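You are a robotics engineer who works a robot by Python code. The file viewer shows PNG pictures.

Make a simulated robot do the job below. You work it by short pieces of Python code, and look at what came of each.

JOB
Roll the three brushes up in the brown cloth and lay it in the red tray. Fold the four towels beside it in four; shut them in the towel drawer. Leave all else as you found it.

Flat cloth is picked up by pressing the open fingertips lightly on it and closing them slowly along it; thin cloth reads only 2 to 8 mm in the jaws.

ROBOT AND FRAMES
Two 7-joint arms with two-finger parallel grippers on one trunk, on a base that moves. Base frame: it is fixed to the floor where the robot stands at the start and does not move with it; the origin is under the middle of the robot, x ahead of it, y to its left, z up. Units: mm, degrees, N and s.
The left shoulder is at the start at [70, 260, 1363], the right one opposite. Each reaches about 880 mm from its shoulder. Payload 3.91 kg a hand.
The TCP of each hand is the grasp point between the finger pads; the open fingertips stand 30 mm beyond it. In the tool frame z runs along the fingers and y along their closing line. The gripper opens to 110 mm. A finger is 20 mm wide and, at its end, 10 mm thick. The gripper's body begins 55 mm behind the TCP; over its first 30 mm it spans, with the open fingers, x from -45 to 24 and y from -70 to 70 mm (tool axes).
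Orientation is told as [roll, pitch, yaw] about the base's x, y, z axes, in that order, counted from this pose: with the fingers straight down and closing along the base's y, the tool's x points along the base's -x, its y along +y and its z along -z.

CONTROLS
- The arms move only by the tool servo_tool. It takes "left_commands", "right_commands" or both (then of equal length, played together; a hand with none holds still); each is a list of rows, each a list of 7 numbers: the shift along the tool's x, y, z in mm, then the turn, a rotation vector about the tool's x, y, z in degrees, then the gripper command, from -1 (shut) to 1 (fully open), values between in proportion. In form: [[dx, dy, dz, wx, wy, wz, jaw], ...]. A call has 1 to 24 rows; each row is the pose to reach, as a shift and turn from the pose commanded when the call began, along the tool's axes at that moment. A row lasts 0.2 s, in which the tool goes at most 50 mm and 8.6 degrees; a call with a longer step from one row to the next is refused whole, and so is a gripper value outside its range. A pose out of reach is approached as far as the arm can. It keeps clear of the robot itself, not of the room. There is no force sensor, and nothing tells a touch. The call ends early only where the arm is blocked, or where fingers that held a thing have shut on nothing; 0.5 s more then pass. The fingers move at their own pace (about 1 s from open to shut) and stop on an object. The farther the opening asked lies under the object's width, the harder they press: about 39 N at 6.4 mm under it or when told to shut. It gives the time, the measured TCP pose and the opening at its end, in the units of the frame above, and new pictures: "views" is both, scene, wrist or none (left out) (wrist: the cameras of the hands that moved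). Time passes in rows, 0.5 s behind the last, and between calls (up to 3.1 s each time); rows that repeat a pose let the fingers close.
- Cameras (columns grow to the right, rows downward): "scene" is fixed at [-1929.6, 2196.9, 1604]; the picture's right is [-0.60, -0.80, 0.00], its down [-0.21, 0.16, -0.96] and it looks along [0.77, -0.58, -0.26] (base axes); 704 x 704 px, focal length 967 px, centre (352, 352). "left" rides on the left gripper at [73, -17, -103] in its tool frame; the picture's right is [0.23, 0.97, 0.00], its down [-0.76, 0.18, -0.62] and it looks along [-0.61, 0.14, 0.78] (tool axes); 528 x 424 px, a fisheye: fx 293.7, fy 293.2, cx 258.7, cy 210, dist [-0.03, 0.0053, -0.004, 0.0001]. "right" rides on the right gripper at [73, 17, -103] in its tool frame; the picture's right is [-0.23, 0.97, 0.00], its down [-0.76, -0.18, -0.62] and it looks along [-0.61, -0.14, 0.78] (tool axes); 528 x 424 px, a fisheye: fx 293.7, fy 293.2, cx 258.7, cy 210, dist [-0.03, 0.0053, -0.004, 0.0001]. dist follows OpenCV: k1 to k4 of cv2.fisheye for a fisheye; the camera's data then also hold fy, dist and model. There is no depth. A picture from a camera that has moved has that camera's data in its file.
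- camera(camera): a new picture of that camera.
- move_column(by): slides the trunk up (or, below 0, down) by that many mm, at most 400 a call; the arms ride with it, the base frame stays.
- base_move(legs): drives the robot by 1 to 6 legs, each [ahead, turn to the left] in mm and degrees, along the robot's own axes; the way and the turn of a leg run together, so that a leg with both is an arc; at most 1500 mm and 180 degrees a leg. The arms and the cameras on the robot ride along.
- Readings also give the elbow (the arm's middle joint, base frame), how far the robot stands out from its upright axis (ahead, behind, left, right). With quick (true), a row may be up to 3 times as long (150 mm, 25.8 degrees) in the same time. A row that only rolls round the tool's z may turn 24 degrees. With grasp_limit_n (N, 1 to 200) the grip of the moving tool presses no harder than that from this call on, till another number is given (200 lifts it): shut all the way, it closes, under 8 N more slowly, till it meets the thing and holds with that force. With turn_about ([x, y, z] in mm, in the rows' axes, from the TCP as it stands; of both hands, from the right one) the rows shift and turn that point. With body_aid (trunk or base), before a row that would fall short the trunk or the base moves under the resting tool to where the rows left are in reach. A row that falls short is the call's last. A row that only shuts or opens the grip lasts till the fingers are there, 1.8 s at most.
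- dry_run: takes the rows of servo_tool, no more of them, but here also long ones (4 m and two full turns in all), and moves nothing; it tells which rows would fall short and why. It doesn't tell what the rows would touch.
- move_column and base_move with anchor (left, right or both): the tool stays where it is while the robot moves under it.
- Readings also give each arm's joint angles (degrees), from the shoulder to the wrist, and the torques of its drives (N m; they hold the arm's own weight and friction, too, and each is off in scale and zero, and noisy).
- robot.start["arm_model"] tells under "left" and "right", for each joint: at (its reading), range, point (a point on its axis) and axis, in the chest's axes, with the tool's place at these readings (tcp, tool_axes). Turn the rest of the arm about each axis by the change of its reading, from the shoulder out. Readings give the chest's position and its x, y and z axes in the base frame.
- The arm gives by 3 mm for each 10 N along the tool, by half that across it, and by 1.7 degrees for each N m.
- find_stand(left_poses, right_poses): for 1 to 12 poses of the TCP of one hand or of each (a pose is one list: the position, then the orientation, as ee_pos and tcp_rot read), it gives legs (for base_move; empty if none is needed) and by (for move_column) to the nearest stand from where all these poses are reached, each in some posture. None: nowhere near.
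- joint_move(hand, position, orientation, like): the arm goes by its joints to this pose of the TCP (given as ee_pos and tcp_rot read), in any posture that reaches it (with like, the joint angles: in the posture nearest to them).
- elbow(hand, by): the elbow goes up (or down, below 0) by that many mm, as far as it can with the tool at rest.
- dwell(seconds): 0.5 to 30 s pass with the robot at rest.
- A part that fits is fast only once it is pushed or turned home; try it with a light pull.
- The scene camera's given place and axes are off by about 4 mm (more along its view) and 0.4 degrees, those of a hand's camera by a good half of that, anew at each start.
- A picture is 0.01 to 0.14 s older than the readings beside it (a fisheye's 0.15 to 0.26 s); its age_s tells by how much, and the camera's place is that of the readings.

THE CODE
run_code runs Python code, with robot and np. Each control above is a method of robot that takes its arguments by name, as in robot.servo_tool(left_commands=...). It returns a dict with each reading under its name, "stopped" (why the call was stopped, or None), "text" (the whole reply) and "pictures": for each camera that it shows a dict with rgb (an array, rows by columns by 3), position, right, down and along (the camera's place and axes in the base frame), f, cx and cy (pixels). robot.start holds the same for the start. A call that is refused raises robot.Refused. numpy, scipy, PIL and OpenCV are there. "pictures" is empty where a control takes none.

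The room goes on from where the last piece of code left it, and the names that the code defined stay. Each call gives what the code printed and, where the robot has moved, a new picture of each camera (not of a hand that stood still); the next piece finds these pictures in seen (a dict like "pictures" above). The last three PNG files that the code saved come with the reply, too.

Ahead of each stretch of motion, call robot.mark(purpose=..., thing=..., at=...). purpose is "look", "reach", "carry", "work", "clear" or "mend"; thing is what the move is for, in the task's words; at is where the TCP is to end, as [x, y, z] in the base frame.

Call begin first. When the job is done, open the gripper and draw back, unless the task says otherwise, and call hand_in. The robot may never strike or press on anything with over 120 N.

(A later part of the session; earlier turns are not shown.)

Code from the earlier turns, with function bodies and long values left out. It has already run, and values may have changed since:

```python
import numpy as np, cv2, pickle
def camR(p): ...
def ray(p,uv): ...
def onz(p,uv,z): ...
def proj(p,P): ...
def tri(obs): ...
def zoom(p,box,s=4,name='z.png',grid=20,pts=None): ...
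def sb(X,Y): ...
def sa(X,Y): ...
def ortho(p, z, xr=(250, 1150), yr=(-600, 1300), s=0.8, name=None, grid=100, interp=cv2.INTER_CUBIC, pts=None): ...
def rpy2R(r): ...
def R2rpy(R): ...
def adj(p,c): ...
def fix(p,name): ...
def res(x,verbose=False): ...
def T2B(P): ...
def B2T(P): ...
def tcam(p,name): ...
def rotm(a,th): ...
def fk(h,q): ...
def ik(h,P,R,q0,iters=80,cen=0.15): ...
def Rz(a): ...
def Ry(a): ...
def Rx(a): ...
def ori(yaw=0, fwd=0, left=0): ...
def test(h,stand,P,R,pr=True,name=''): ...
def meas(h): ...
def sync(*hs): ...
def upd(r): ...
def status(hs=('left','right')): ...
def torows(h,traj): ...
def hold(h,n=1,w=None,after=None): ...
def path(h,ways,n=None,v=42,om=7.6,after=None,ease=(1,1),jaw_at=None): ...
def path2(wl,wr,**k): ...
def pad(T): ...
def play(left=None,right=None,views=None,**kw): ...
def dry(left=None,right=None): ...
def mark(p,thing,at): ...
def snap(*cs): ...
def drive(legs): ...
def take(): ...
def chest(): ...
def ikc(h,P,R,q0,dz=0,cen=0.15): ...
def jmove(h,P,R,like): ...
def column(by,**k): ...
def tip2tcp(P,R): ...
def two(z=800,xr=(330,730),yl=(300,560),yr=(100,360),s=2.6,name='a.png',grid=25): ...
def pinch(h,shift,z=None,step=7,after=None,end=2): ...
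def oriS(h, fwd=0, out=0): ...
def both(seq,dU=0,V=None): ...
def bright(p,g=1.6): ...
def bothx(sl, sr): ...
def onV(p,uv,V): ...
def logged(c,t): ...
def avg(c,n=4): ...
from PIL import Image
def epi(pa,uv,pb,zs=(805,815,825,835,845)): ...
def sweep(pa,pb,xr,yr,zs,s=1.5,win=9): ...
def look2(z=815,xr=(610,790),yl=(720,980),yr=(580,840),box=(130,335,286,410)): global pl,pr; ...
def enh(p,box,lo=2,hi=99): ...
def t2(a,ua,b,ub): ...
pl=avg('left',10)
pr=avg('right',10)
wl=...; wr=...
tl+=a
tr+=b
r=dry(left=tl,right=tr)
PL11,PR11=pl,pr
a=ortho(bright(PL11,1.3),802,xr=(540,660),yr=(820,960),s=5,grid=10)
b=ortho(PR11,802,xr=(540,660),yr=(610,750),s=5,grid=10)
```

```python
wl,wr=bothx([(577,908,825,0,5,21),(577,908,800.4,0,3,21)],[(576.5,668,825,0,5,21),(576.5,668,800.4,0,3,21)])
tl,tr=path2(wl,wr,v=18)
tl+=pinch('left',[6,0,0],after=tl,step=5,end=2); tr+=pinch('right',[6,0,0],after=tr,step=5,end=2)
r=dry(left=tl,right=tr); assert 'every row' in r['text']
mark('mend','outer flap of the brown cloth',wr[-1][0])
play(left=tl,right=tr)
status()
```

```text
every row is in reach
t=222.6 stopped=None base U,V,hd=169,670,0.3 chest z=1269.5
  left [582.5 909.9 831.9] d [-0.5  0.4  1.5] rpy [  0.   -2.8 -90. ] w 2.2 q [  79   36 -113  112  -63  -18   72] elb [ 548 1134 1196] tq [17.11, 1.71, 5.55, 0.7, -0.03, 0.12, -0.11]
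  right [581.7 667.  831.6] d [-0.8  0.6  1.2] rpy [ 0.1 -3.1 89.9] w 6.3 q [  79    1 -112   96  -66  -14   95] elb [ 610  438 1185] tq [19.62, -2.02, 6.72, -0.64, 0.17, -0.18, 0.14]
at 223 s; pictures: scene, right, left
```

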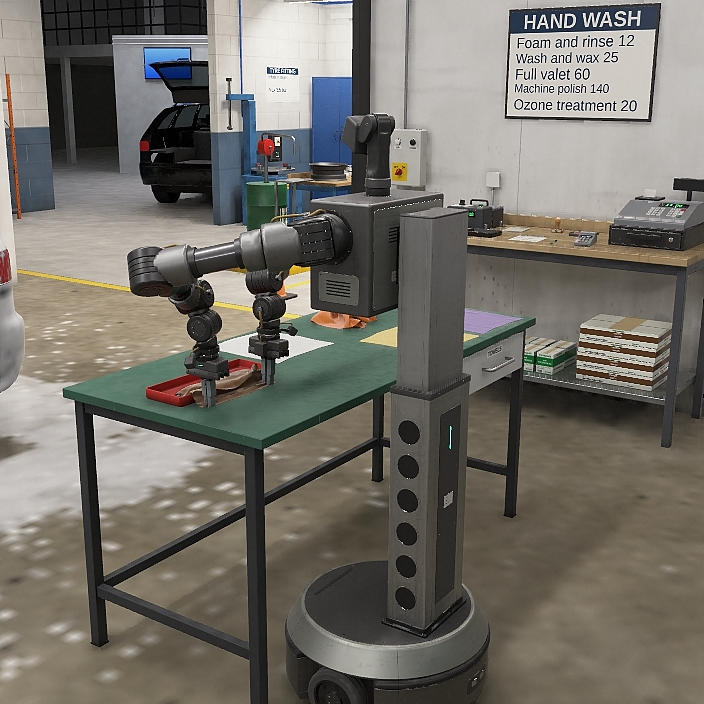

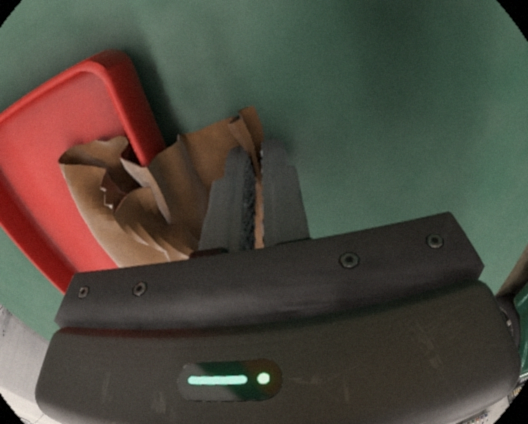

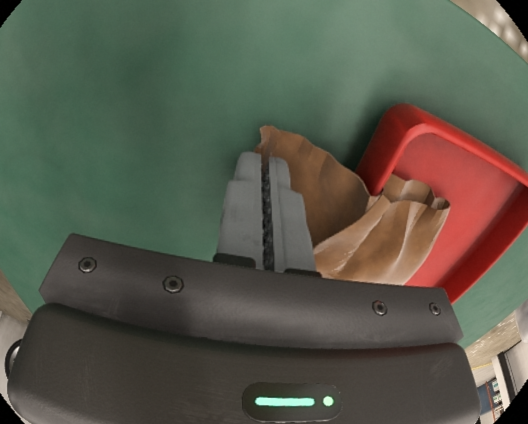

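```python
wl,wr=bothx([(581,908,808,0,4),(571,909,832,6,7),(570,910,862,12,11),(574,910,884,14,14),(574,910,897,14,16)],[(581,668,808,0,4),(571,667,832,6,7),(570,666,862,12,11),(574,666,884,14,14),(574,666,897,14,16)])
tl,tr=path2(wl,wr,v=11,om=5)
r=dry(left=tl,right=tr); assert 'every row' in r['text']
mark('mend','outer flap of the brown cloth',wr[-1][0])
play(left=tl,right=tr)
status()
look2(z=828,xr=(560,770))
```

```text
every row is in reach
t=225.1 stopped=None base U,V,hd=169,670,0.3 chest z=1269.8
  left [567.4 917.5 924.4] d [ 0.4 -0.7 -0.6] rpy [ 14.4 -15.5 -93.8] w 2.2 q [  84   53 -108  134  -55  -27   68] elb [ 481 1219 1235] tq [14.82, 2.44, 6.24, 0.82, 0.14, 0.07, -0.12]
  right [567.6 658.5 925.2] d [0.6 0.7 0.2] rpy [-14.7 -15.5  93.8] w 6.3 q [  87    8 -108  123  -66  -32  108] elb [ 619  387 1238] tq [18.17, -0.26, 7.08, 0.4, 0.12, -0.35, -0.05]
at 225 s; pictures: scene, right, left, left_now.png, right_now.png, o.png
```

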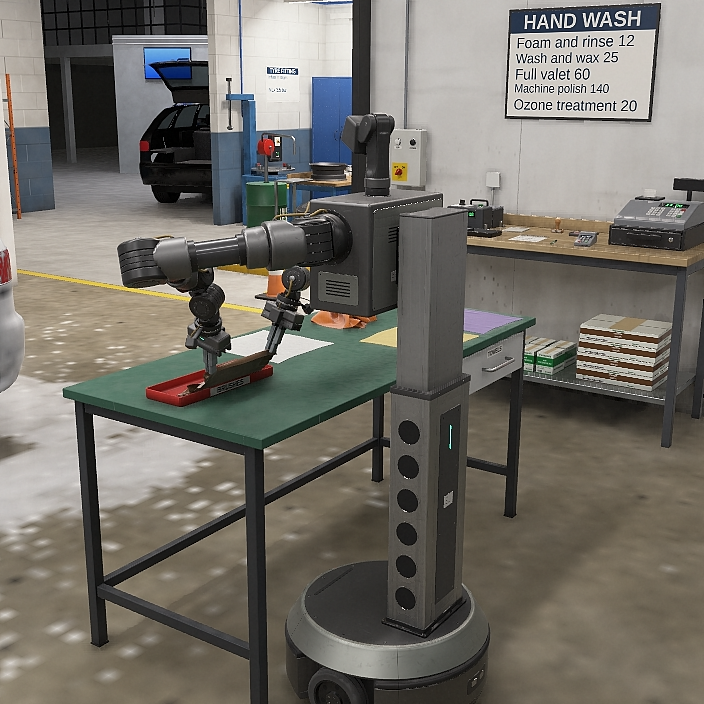

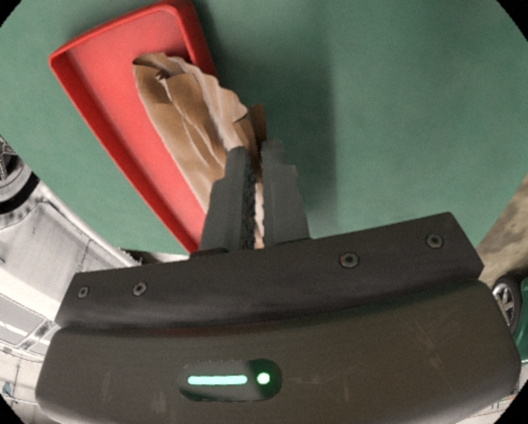

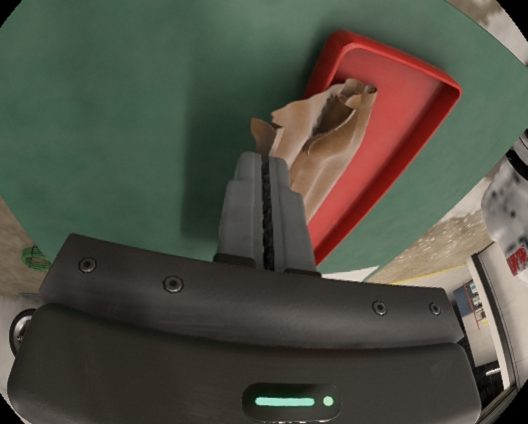

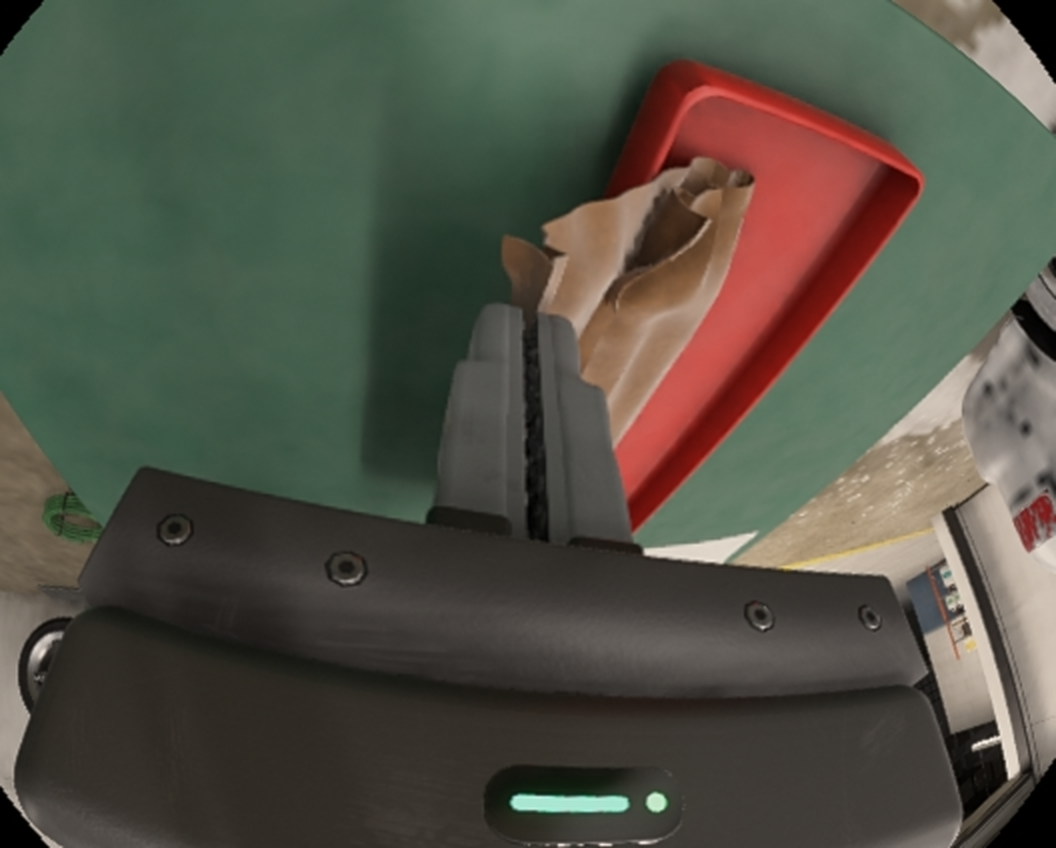

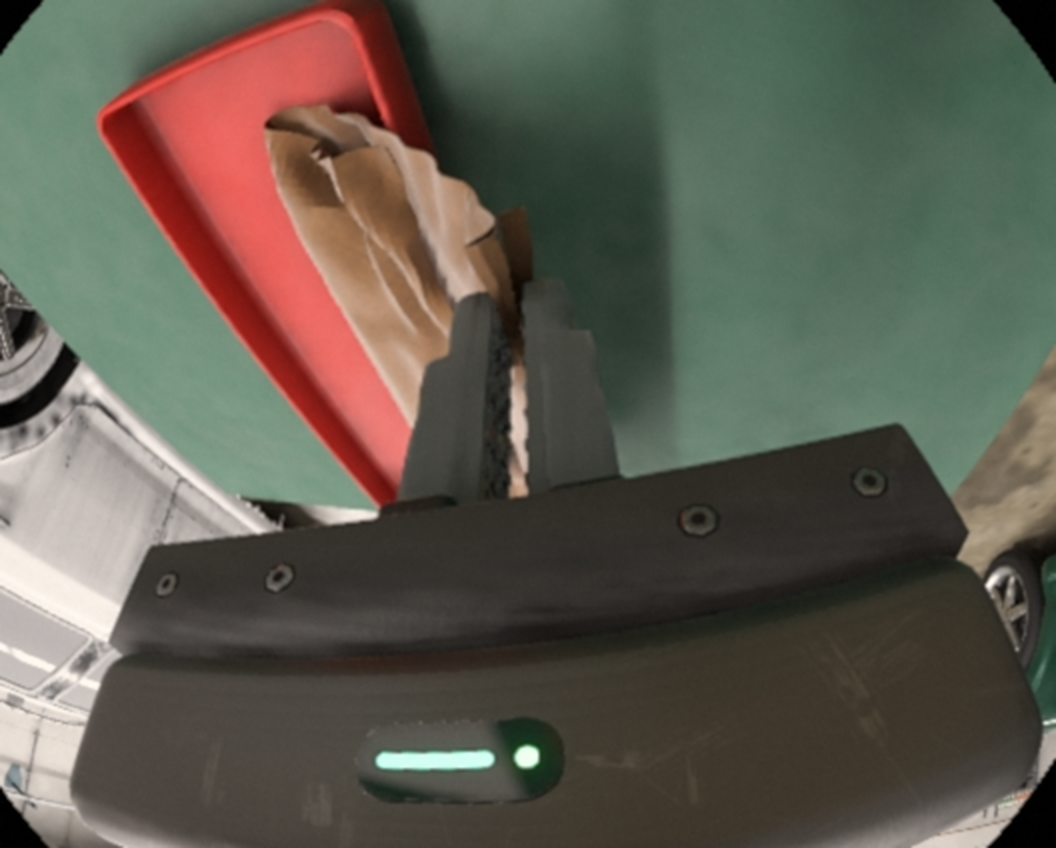

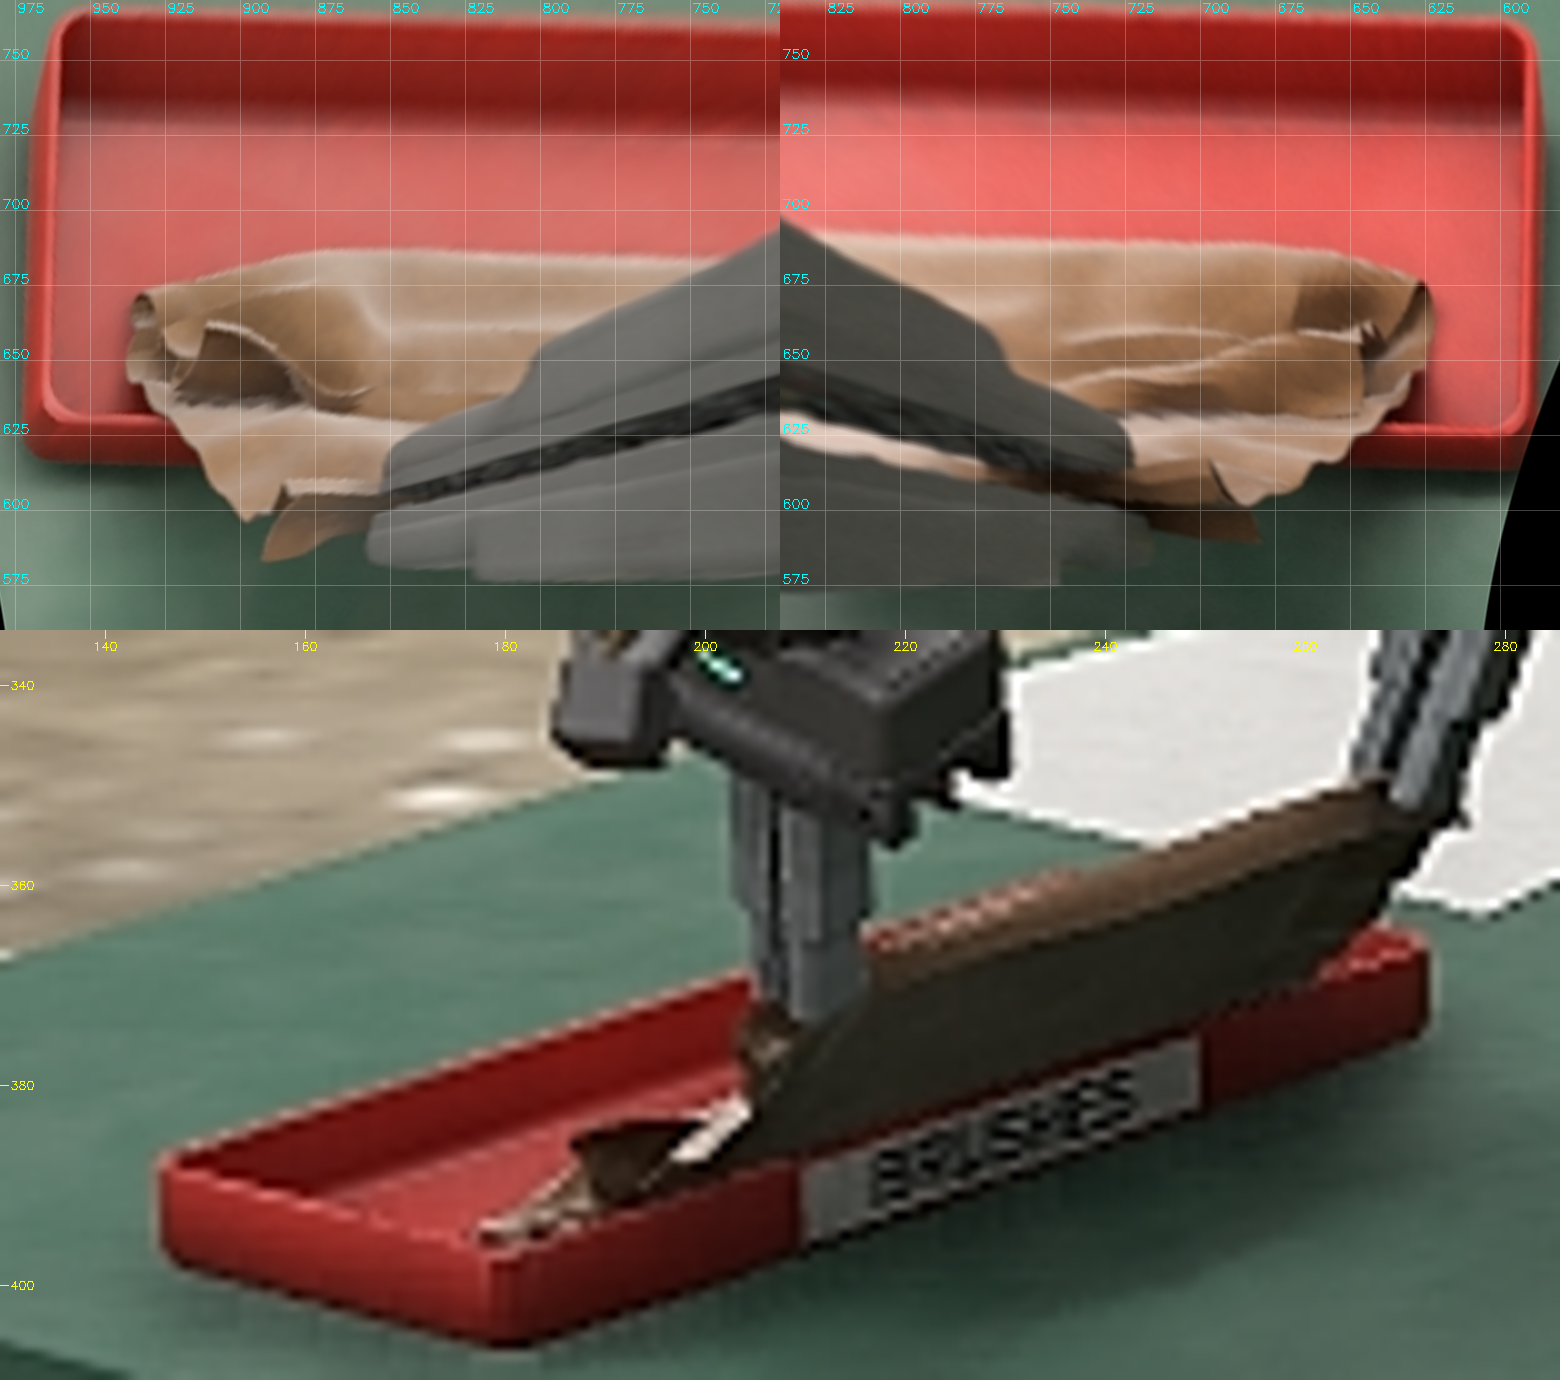

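```python
pr=avg('right',16); pl=avg('left',12)
box=(125,45,285,255); zoom(enh(pr,box),box,s=6,name='/tmp/zr.png',grid=10)
box=(240,70,385,240); zoom(enh(pl,box),box,s=7,name='/tmp/zl.png',grid=10)
```

```text
at 225 s; pictures: zr.png, zl.png
```

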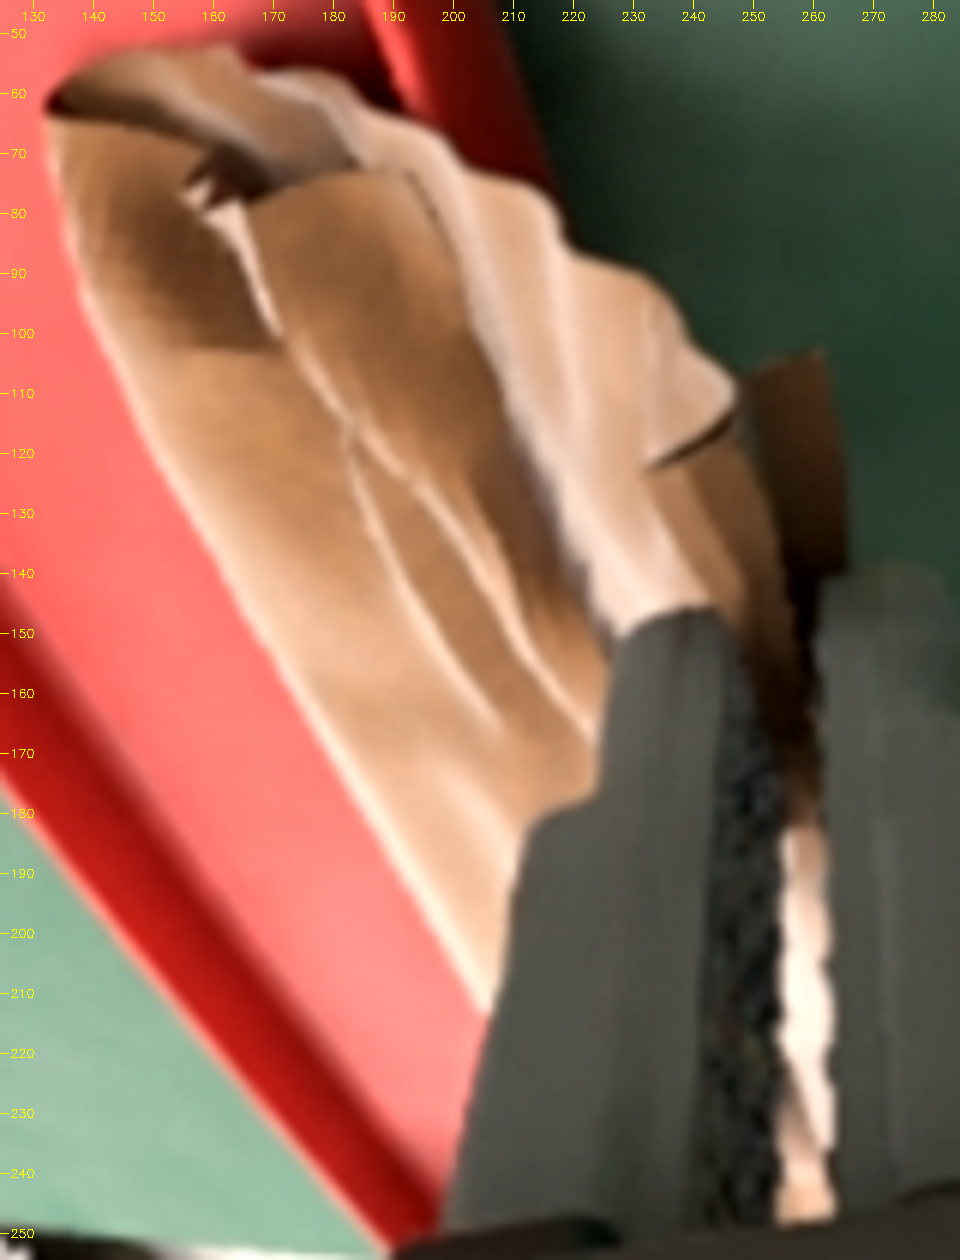

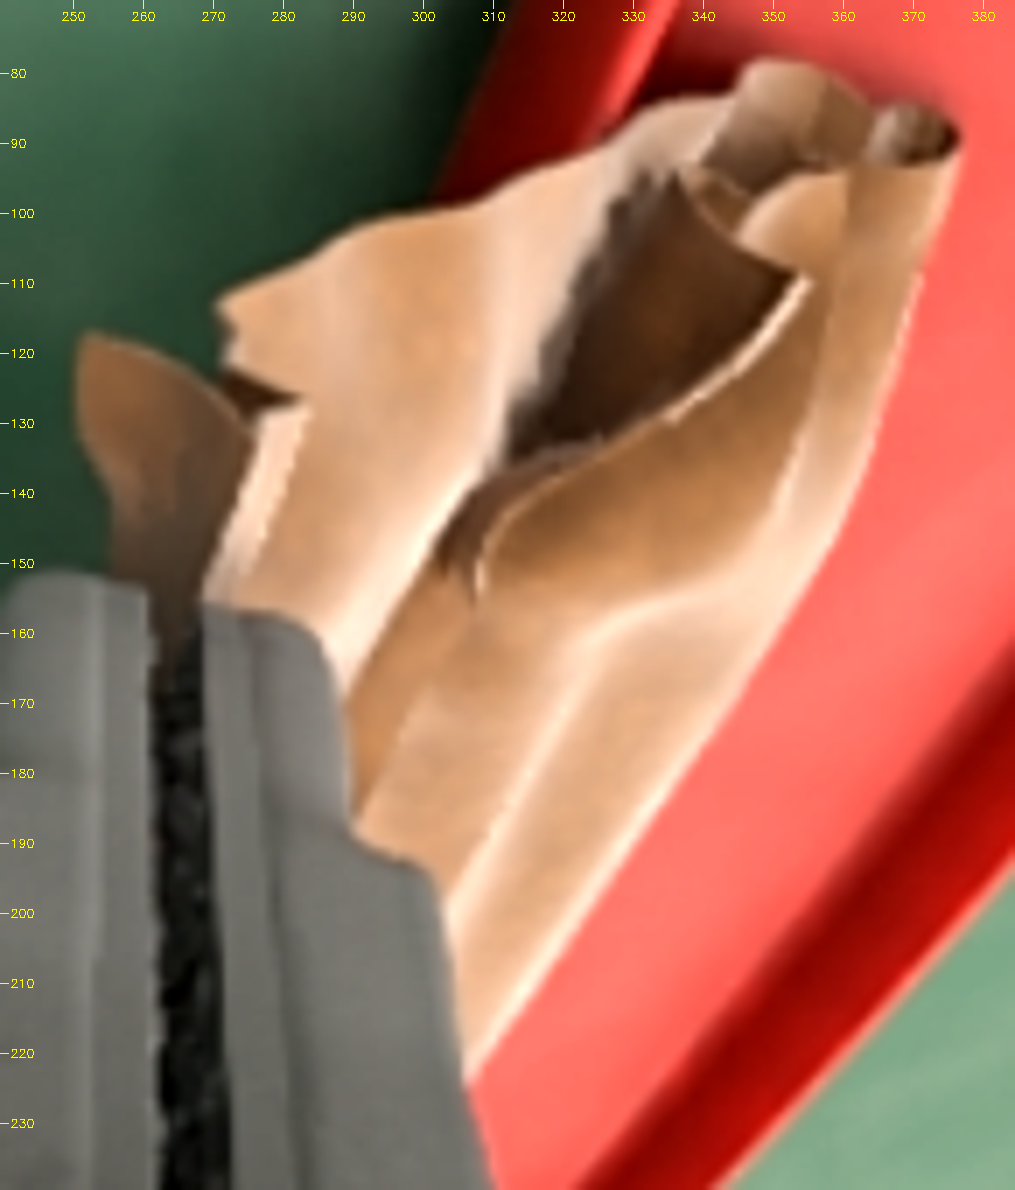

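```python
wl,wr=bothx([(580,910,908,0,17),(592,910,920,-20,18)],[(580,666,908,0,17),(592,666,920,-20,18)])
tl,tr=path2(wl,wr,v=11,om=6)
r=dry(left=tl,right=tr); assert 'every row' in r['text']
mark('mend','outer flap of the brown cloth',wr[-1][0])
play(left=tl,right=tr)
status()
look2(z=828,xr=(580,770),yl=(700,960),yr=(600,860))
```

```text
every row is in reach
t=227.1 stopped=None base U,V,hd=169,670,0.3 chest z=1270.0
  left [601.8 919.2 946.9] d [ 0.  -0.   0.1] rpy [-21.  -17.  -83.5] w 2.2 q [  91   43 -108  105  -66   22   65] elb [ 531 1169 1264] tq [18.23, 0.68, 7.01, -0.71, -0.3, 0.35, -0.1]
  right [601.8 658.1 947.7] d [0.  1.4 0.9] rpy [ 21.  -17.   83.5] w 6.3 q [  86   14 -101   97  -62   16   88] elb [ 614  354 1240] tq [21.32, -0.6, 7.79, 0.22, 0.2, 0.28, 0.07]
at 227 s; pictures: scene, right, left, left_now.png, right_now.png, o.png
```

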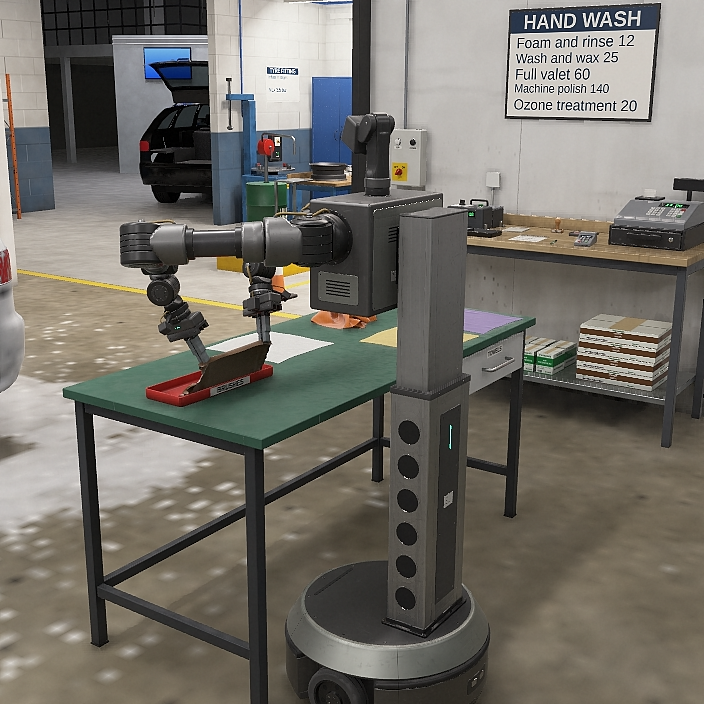

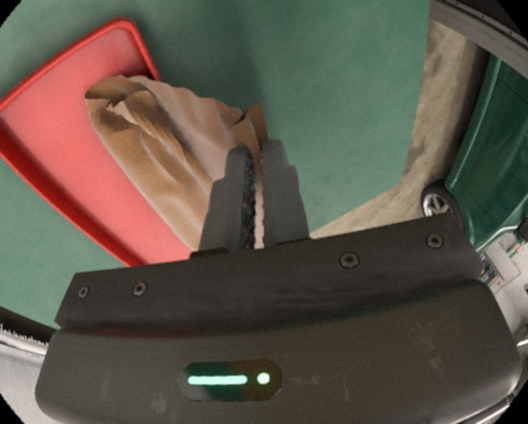

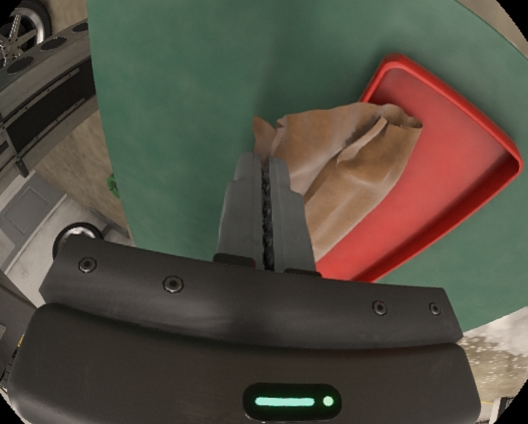

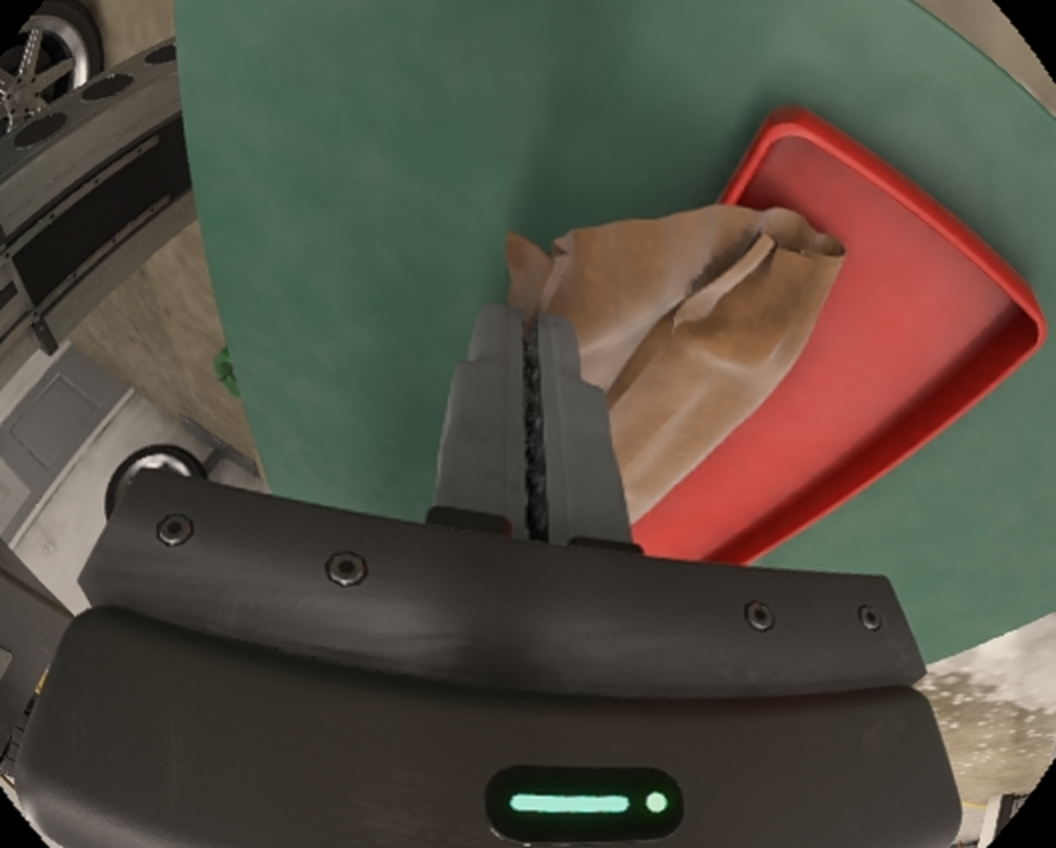

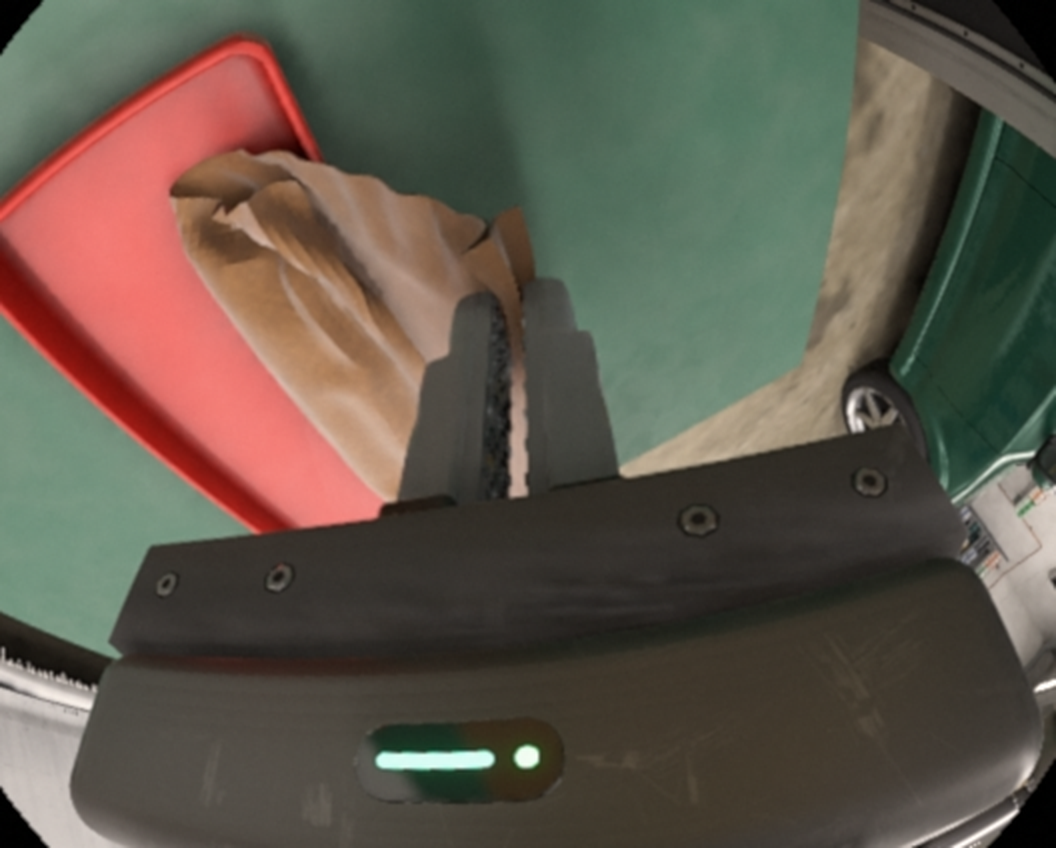

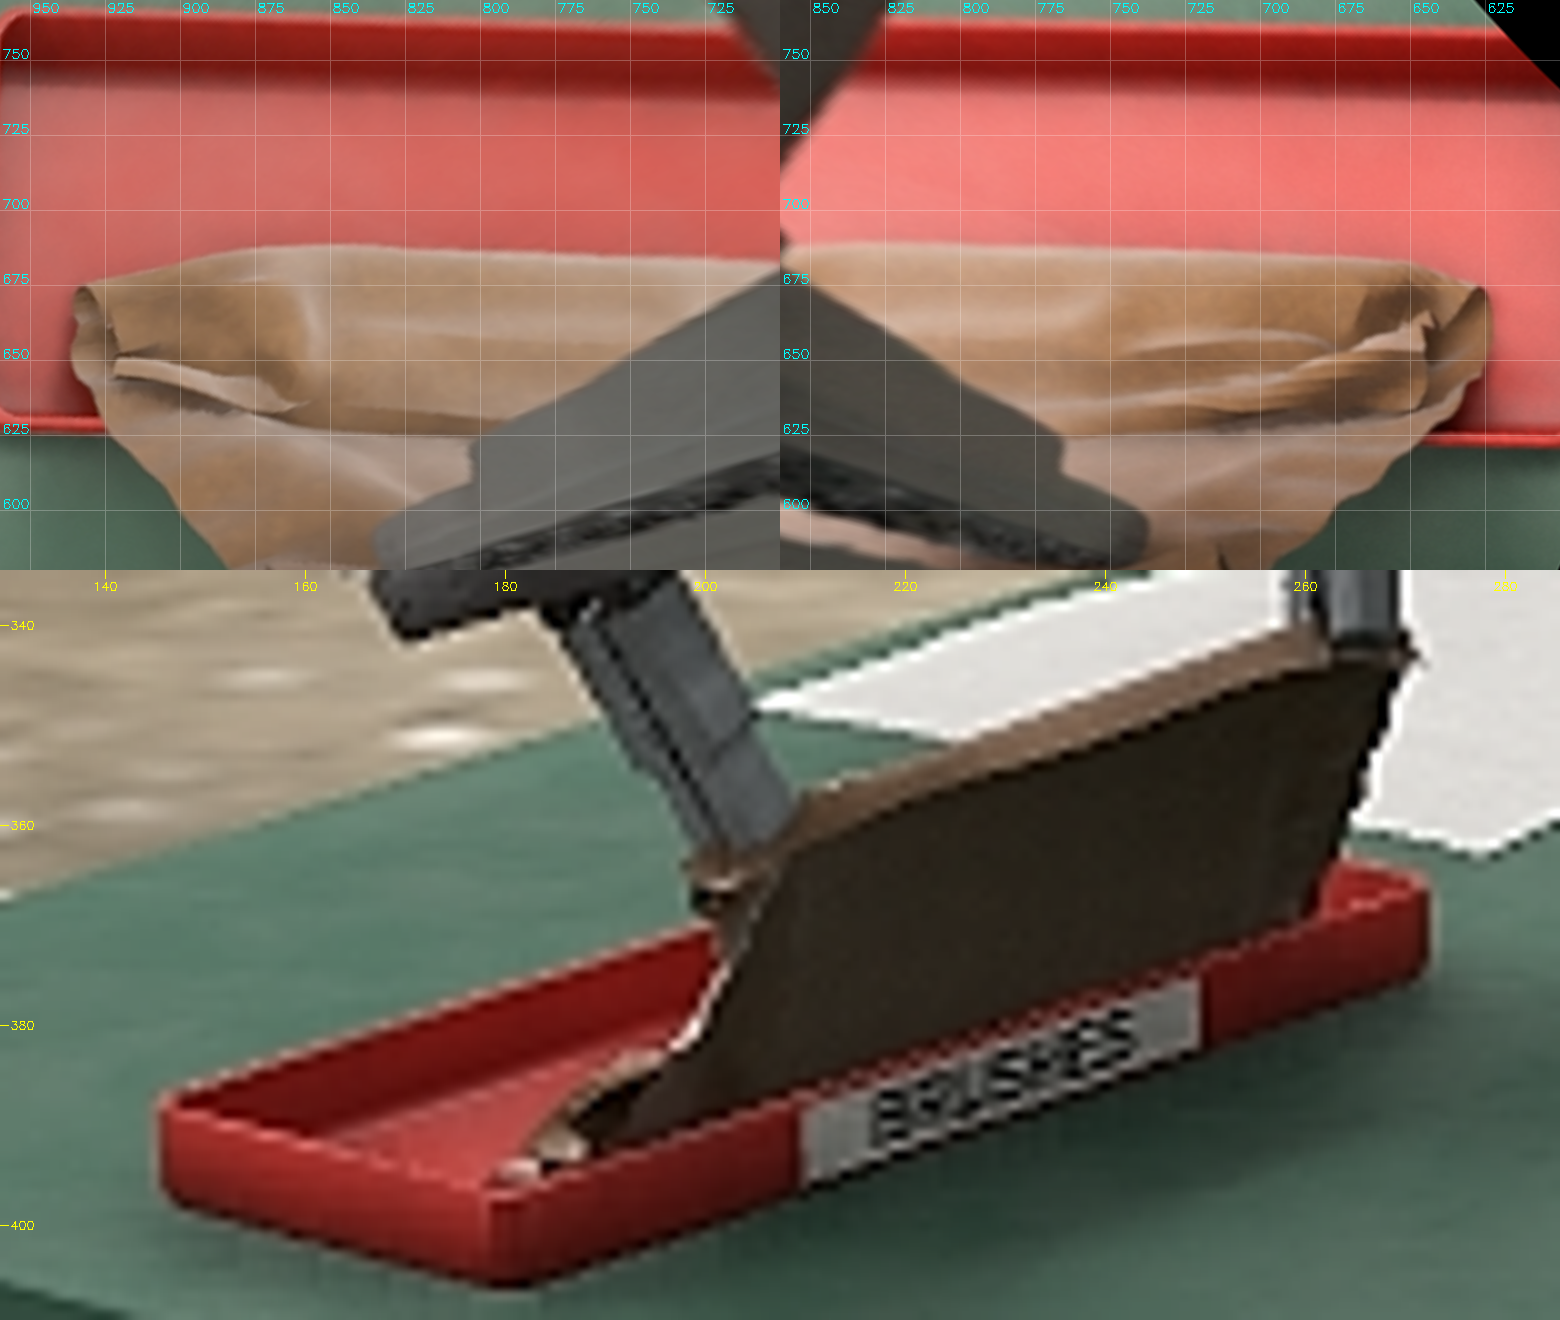

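```python
seq=[(622,933,-14,16),(660,928,-10,14),(700,902,-8,12),(728,870,-8,10),(746,845,-8,9),(752,838,-8,8)]
wl,wr=bothx([(u,910,z,f,o) for u,z,f,o in seq],[(u,666,z,f,o) for u,z,f,o in seq])
tl,tr=path2(wl,wr,v=16,om=6)
r=dry(left=tl,right=tr); assert 'every row' in r['text']
mark('work','outer flap of the brown cloth',wr[-1][0])
play(left=tl,right=tr)
status()
look2(z=822,xr=(600,790))
```

```text
every row is in reach
t=230.4 stopped=None base U,V,hd=169,670,0.3 chest z=1268.7
  left [756.1 914.4 867.6] d [-0.1  0.2  0.2] rpy [ -7.9  -8.  -89.1] w 2.2 q [  86   22 -117   65  -62   20   46] elb [ 596 1047 1231] tq [22.94, 1.02, 5.58, -1.98, -0.19, 0.14, -0.03]
  right [755.8 663.2 867.9] d [-0.4  1.4  0.5] rpy [ 8.  -8.  88.8] w 6.3 q [  85   -8 -120   47  -61   26   62] elb [ 609  490 1218] tq [25.18, -0.72, 4.88, -2.98, -0.06, 0.04, 0.06]
at 230 s; pictures: scene, right, left, left_now.png, right_now.png, o.png
```

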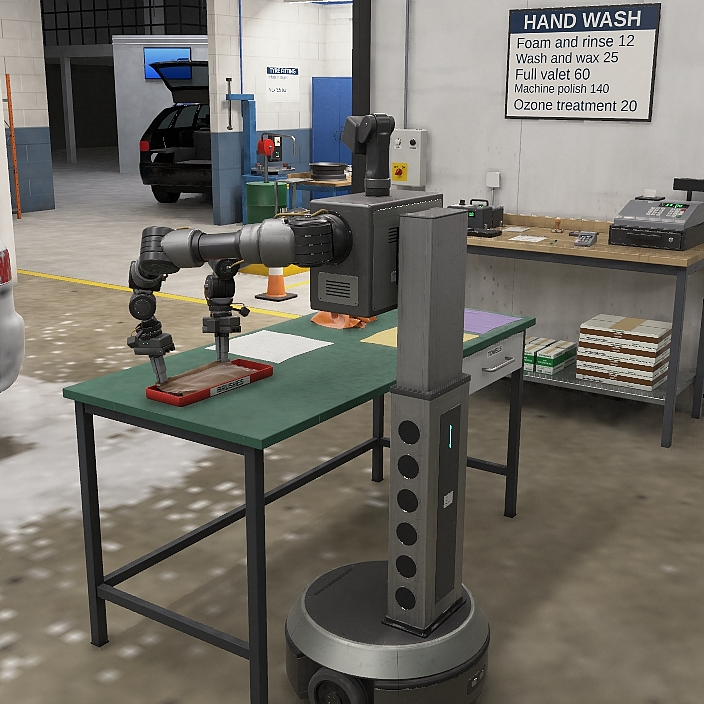

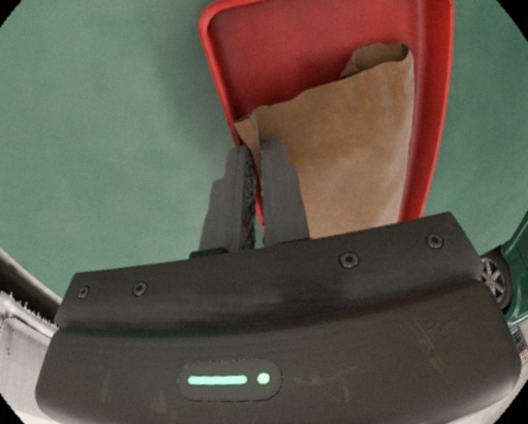

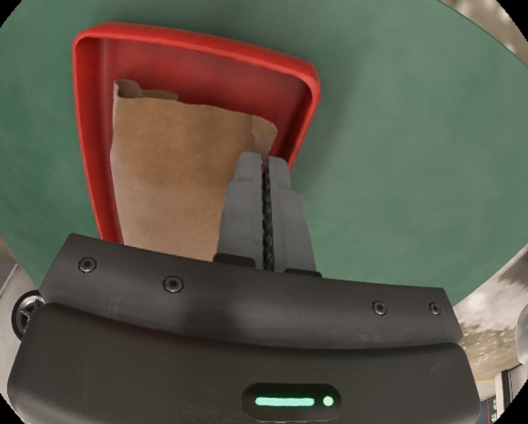

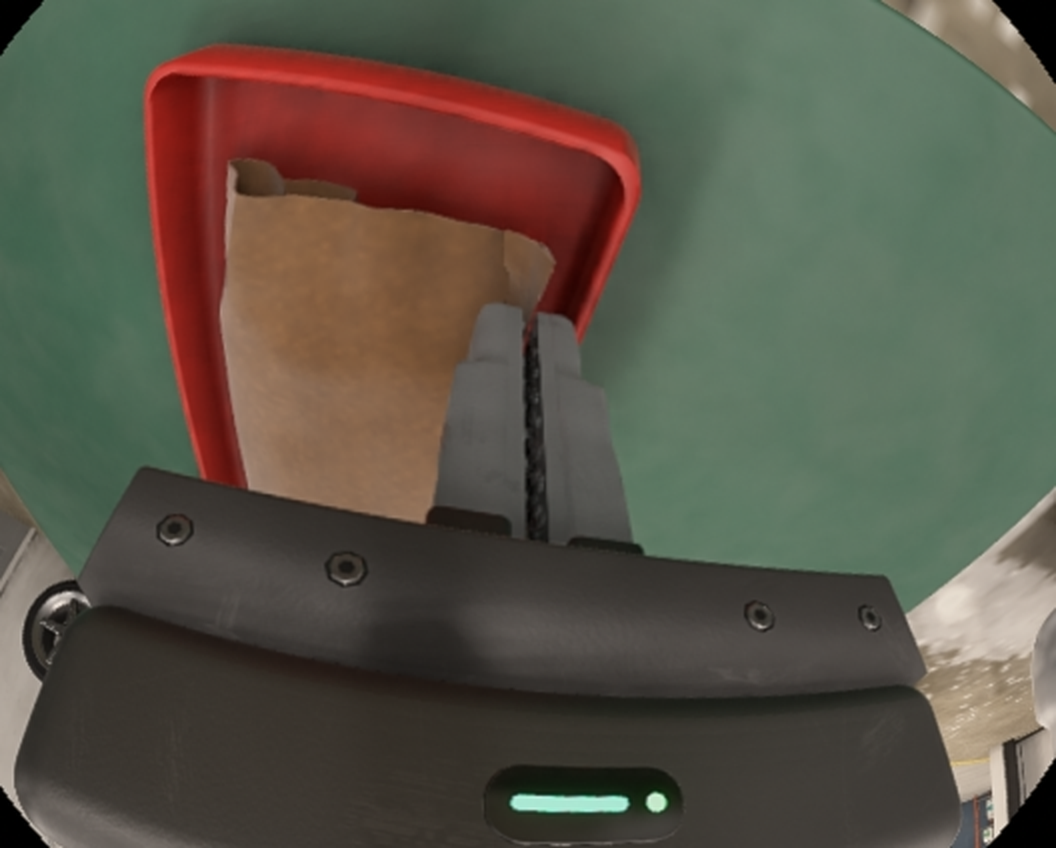

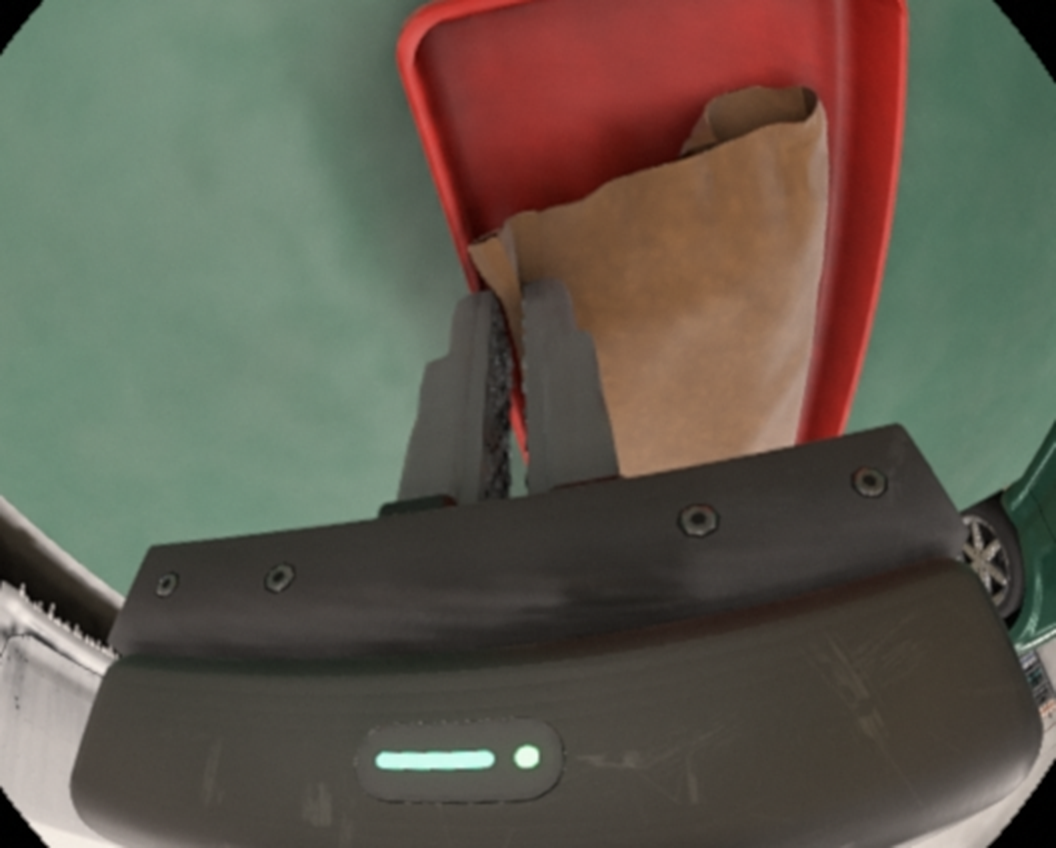

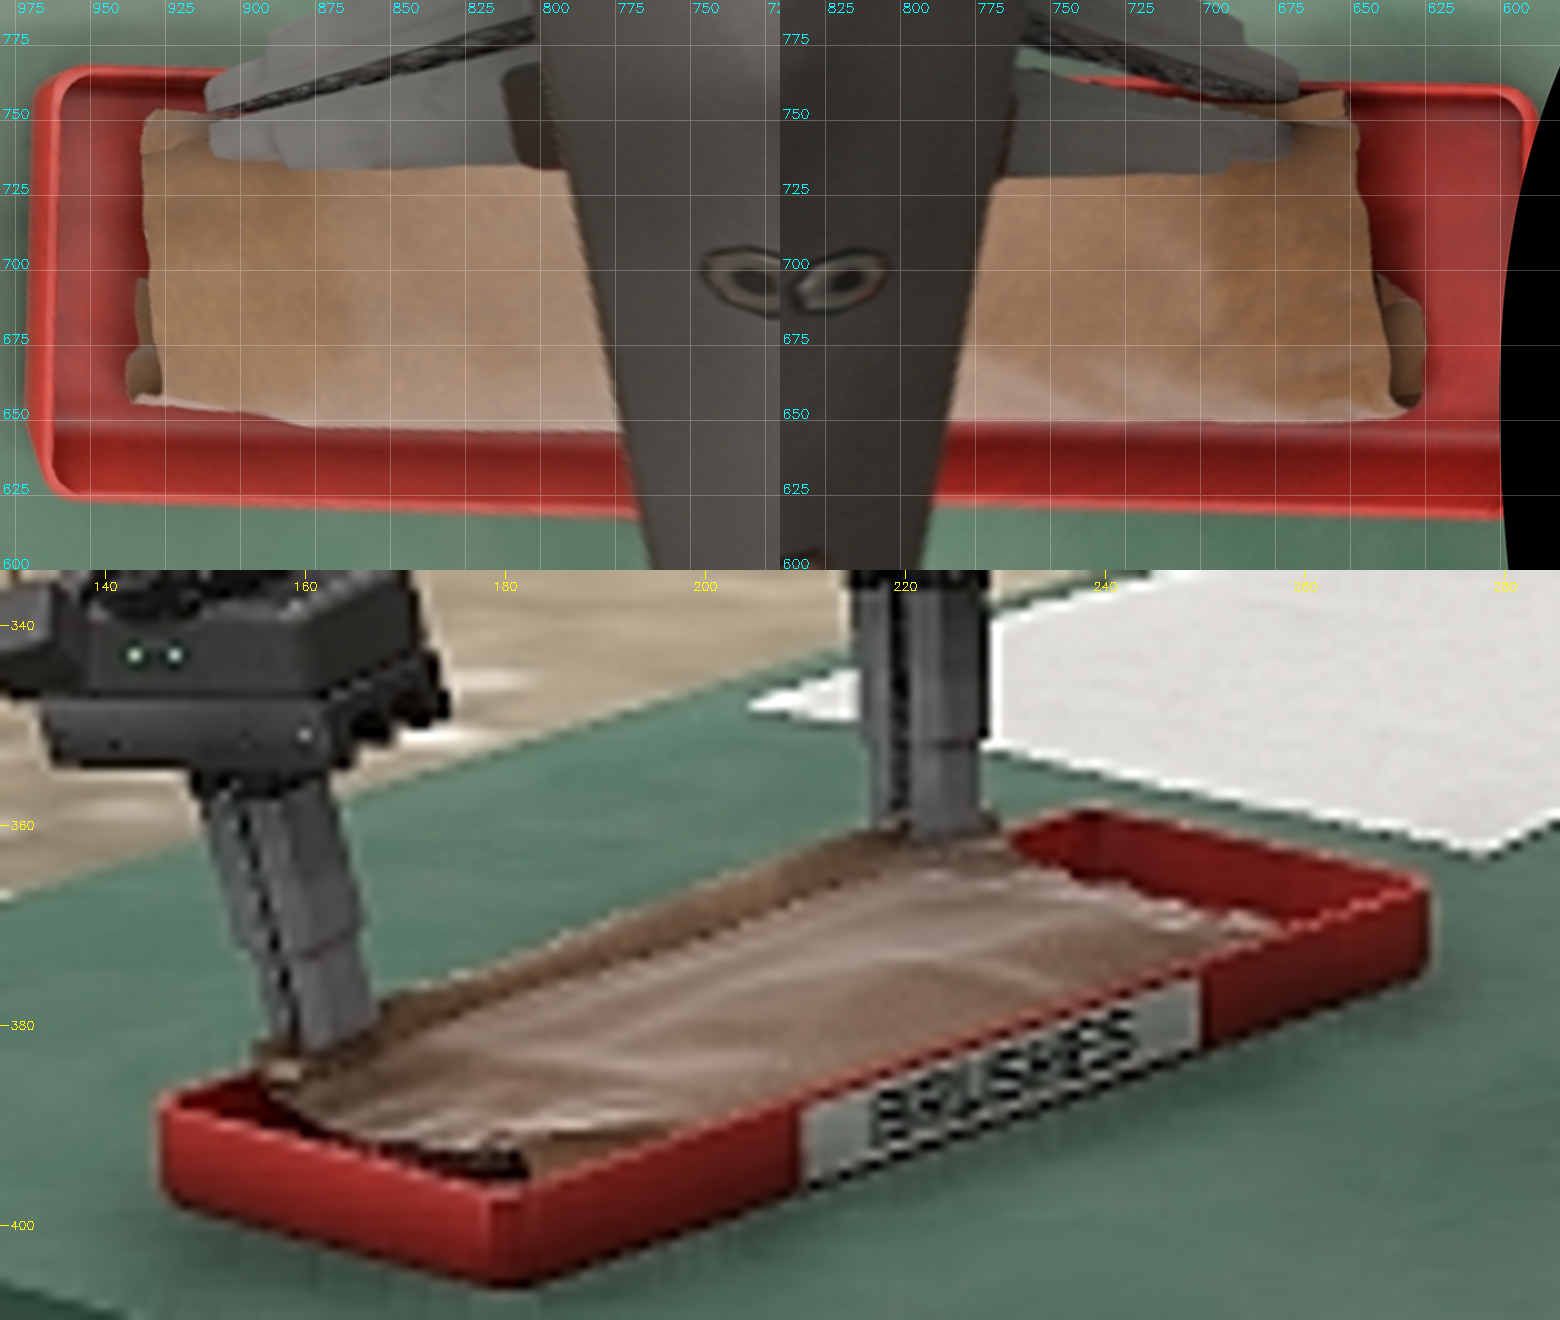

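```python
seq=[(753,838,-8,8,18),(766,838,-4,8,19),(778,838,0,8,19),(772,862,2,8,30),(725,872,2,8,60),(678,862,0,8,72)]
wl,wr=bothx([(u,910,z,f,o,w) for u,z,f,o,w in seq],[(u,v,z,f,o,w) for (u,z,f,o,w),v in zip(seq,(666,666,666,664,660,656))])
tl=[wl[0]]*2; tr=[wr[0]]*2
a,b=path2(wl[1:],wr[1:],after=(tl,tr),v=20,om=6); tl+=a; tr+=b
r=dry(left=tl,right=tr); assert 'every row' in r['text']
mark('reach','ends of the brown cloth roll',wr[-1][0])
play(left=tl,right=tr)
status()
look2(z=818,xr=(600,800))
```

```text
every row is in reach
t=233.3 stopped=None base U,V,hd=169,670,0.3 chest z=1269.0
  left [678.2 914.4 891.2] d [ 0.2  0.3 -0.5] rpy [  0.1  -8.1 -89.8] w 70.7 q [  89   36 -113   99  -60   -1   62] elb [ 558 1131 1249] tq [20.16, 0.3, 7.18, -0.33, 0.07, 0.27, -0.11]
  right [677.6 652.7 891.8] d [-0.4  0.8  0.1] rpy [-0.  -8.1 89.9] w 73.3 q [  88    6 -111   87  -60    0   82] elb [ 620  405 1243] tq [23.03, -0.82, 8.03, -0.8, 0.46, -0.09, 0.13]
at 233 s; pictures: scene, right, left, left_now.png, right_now.png, o.png
```

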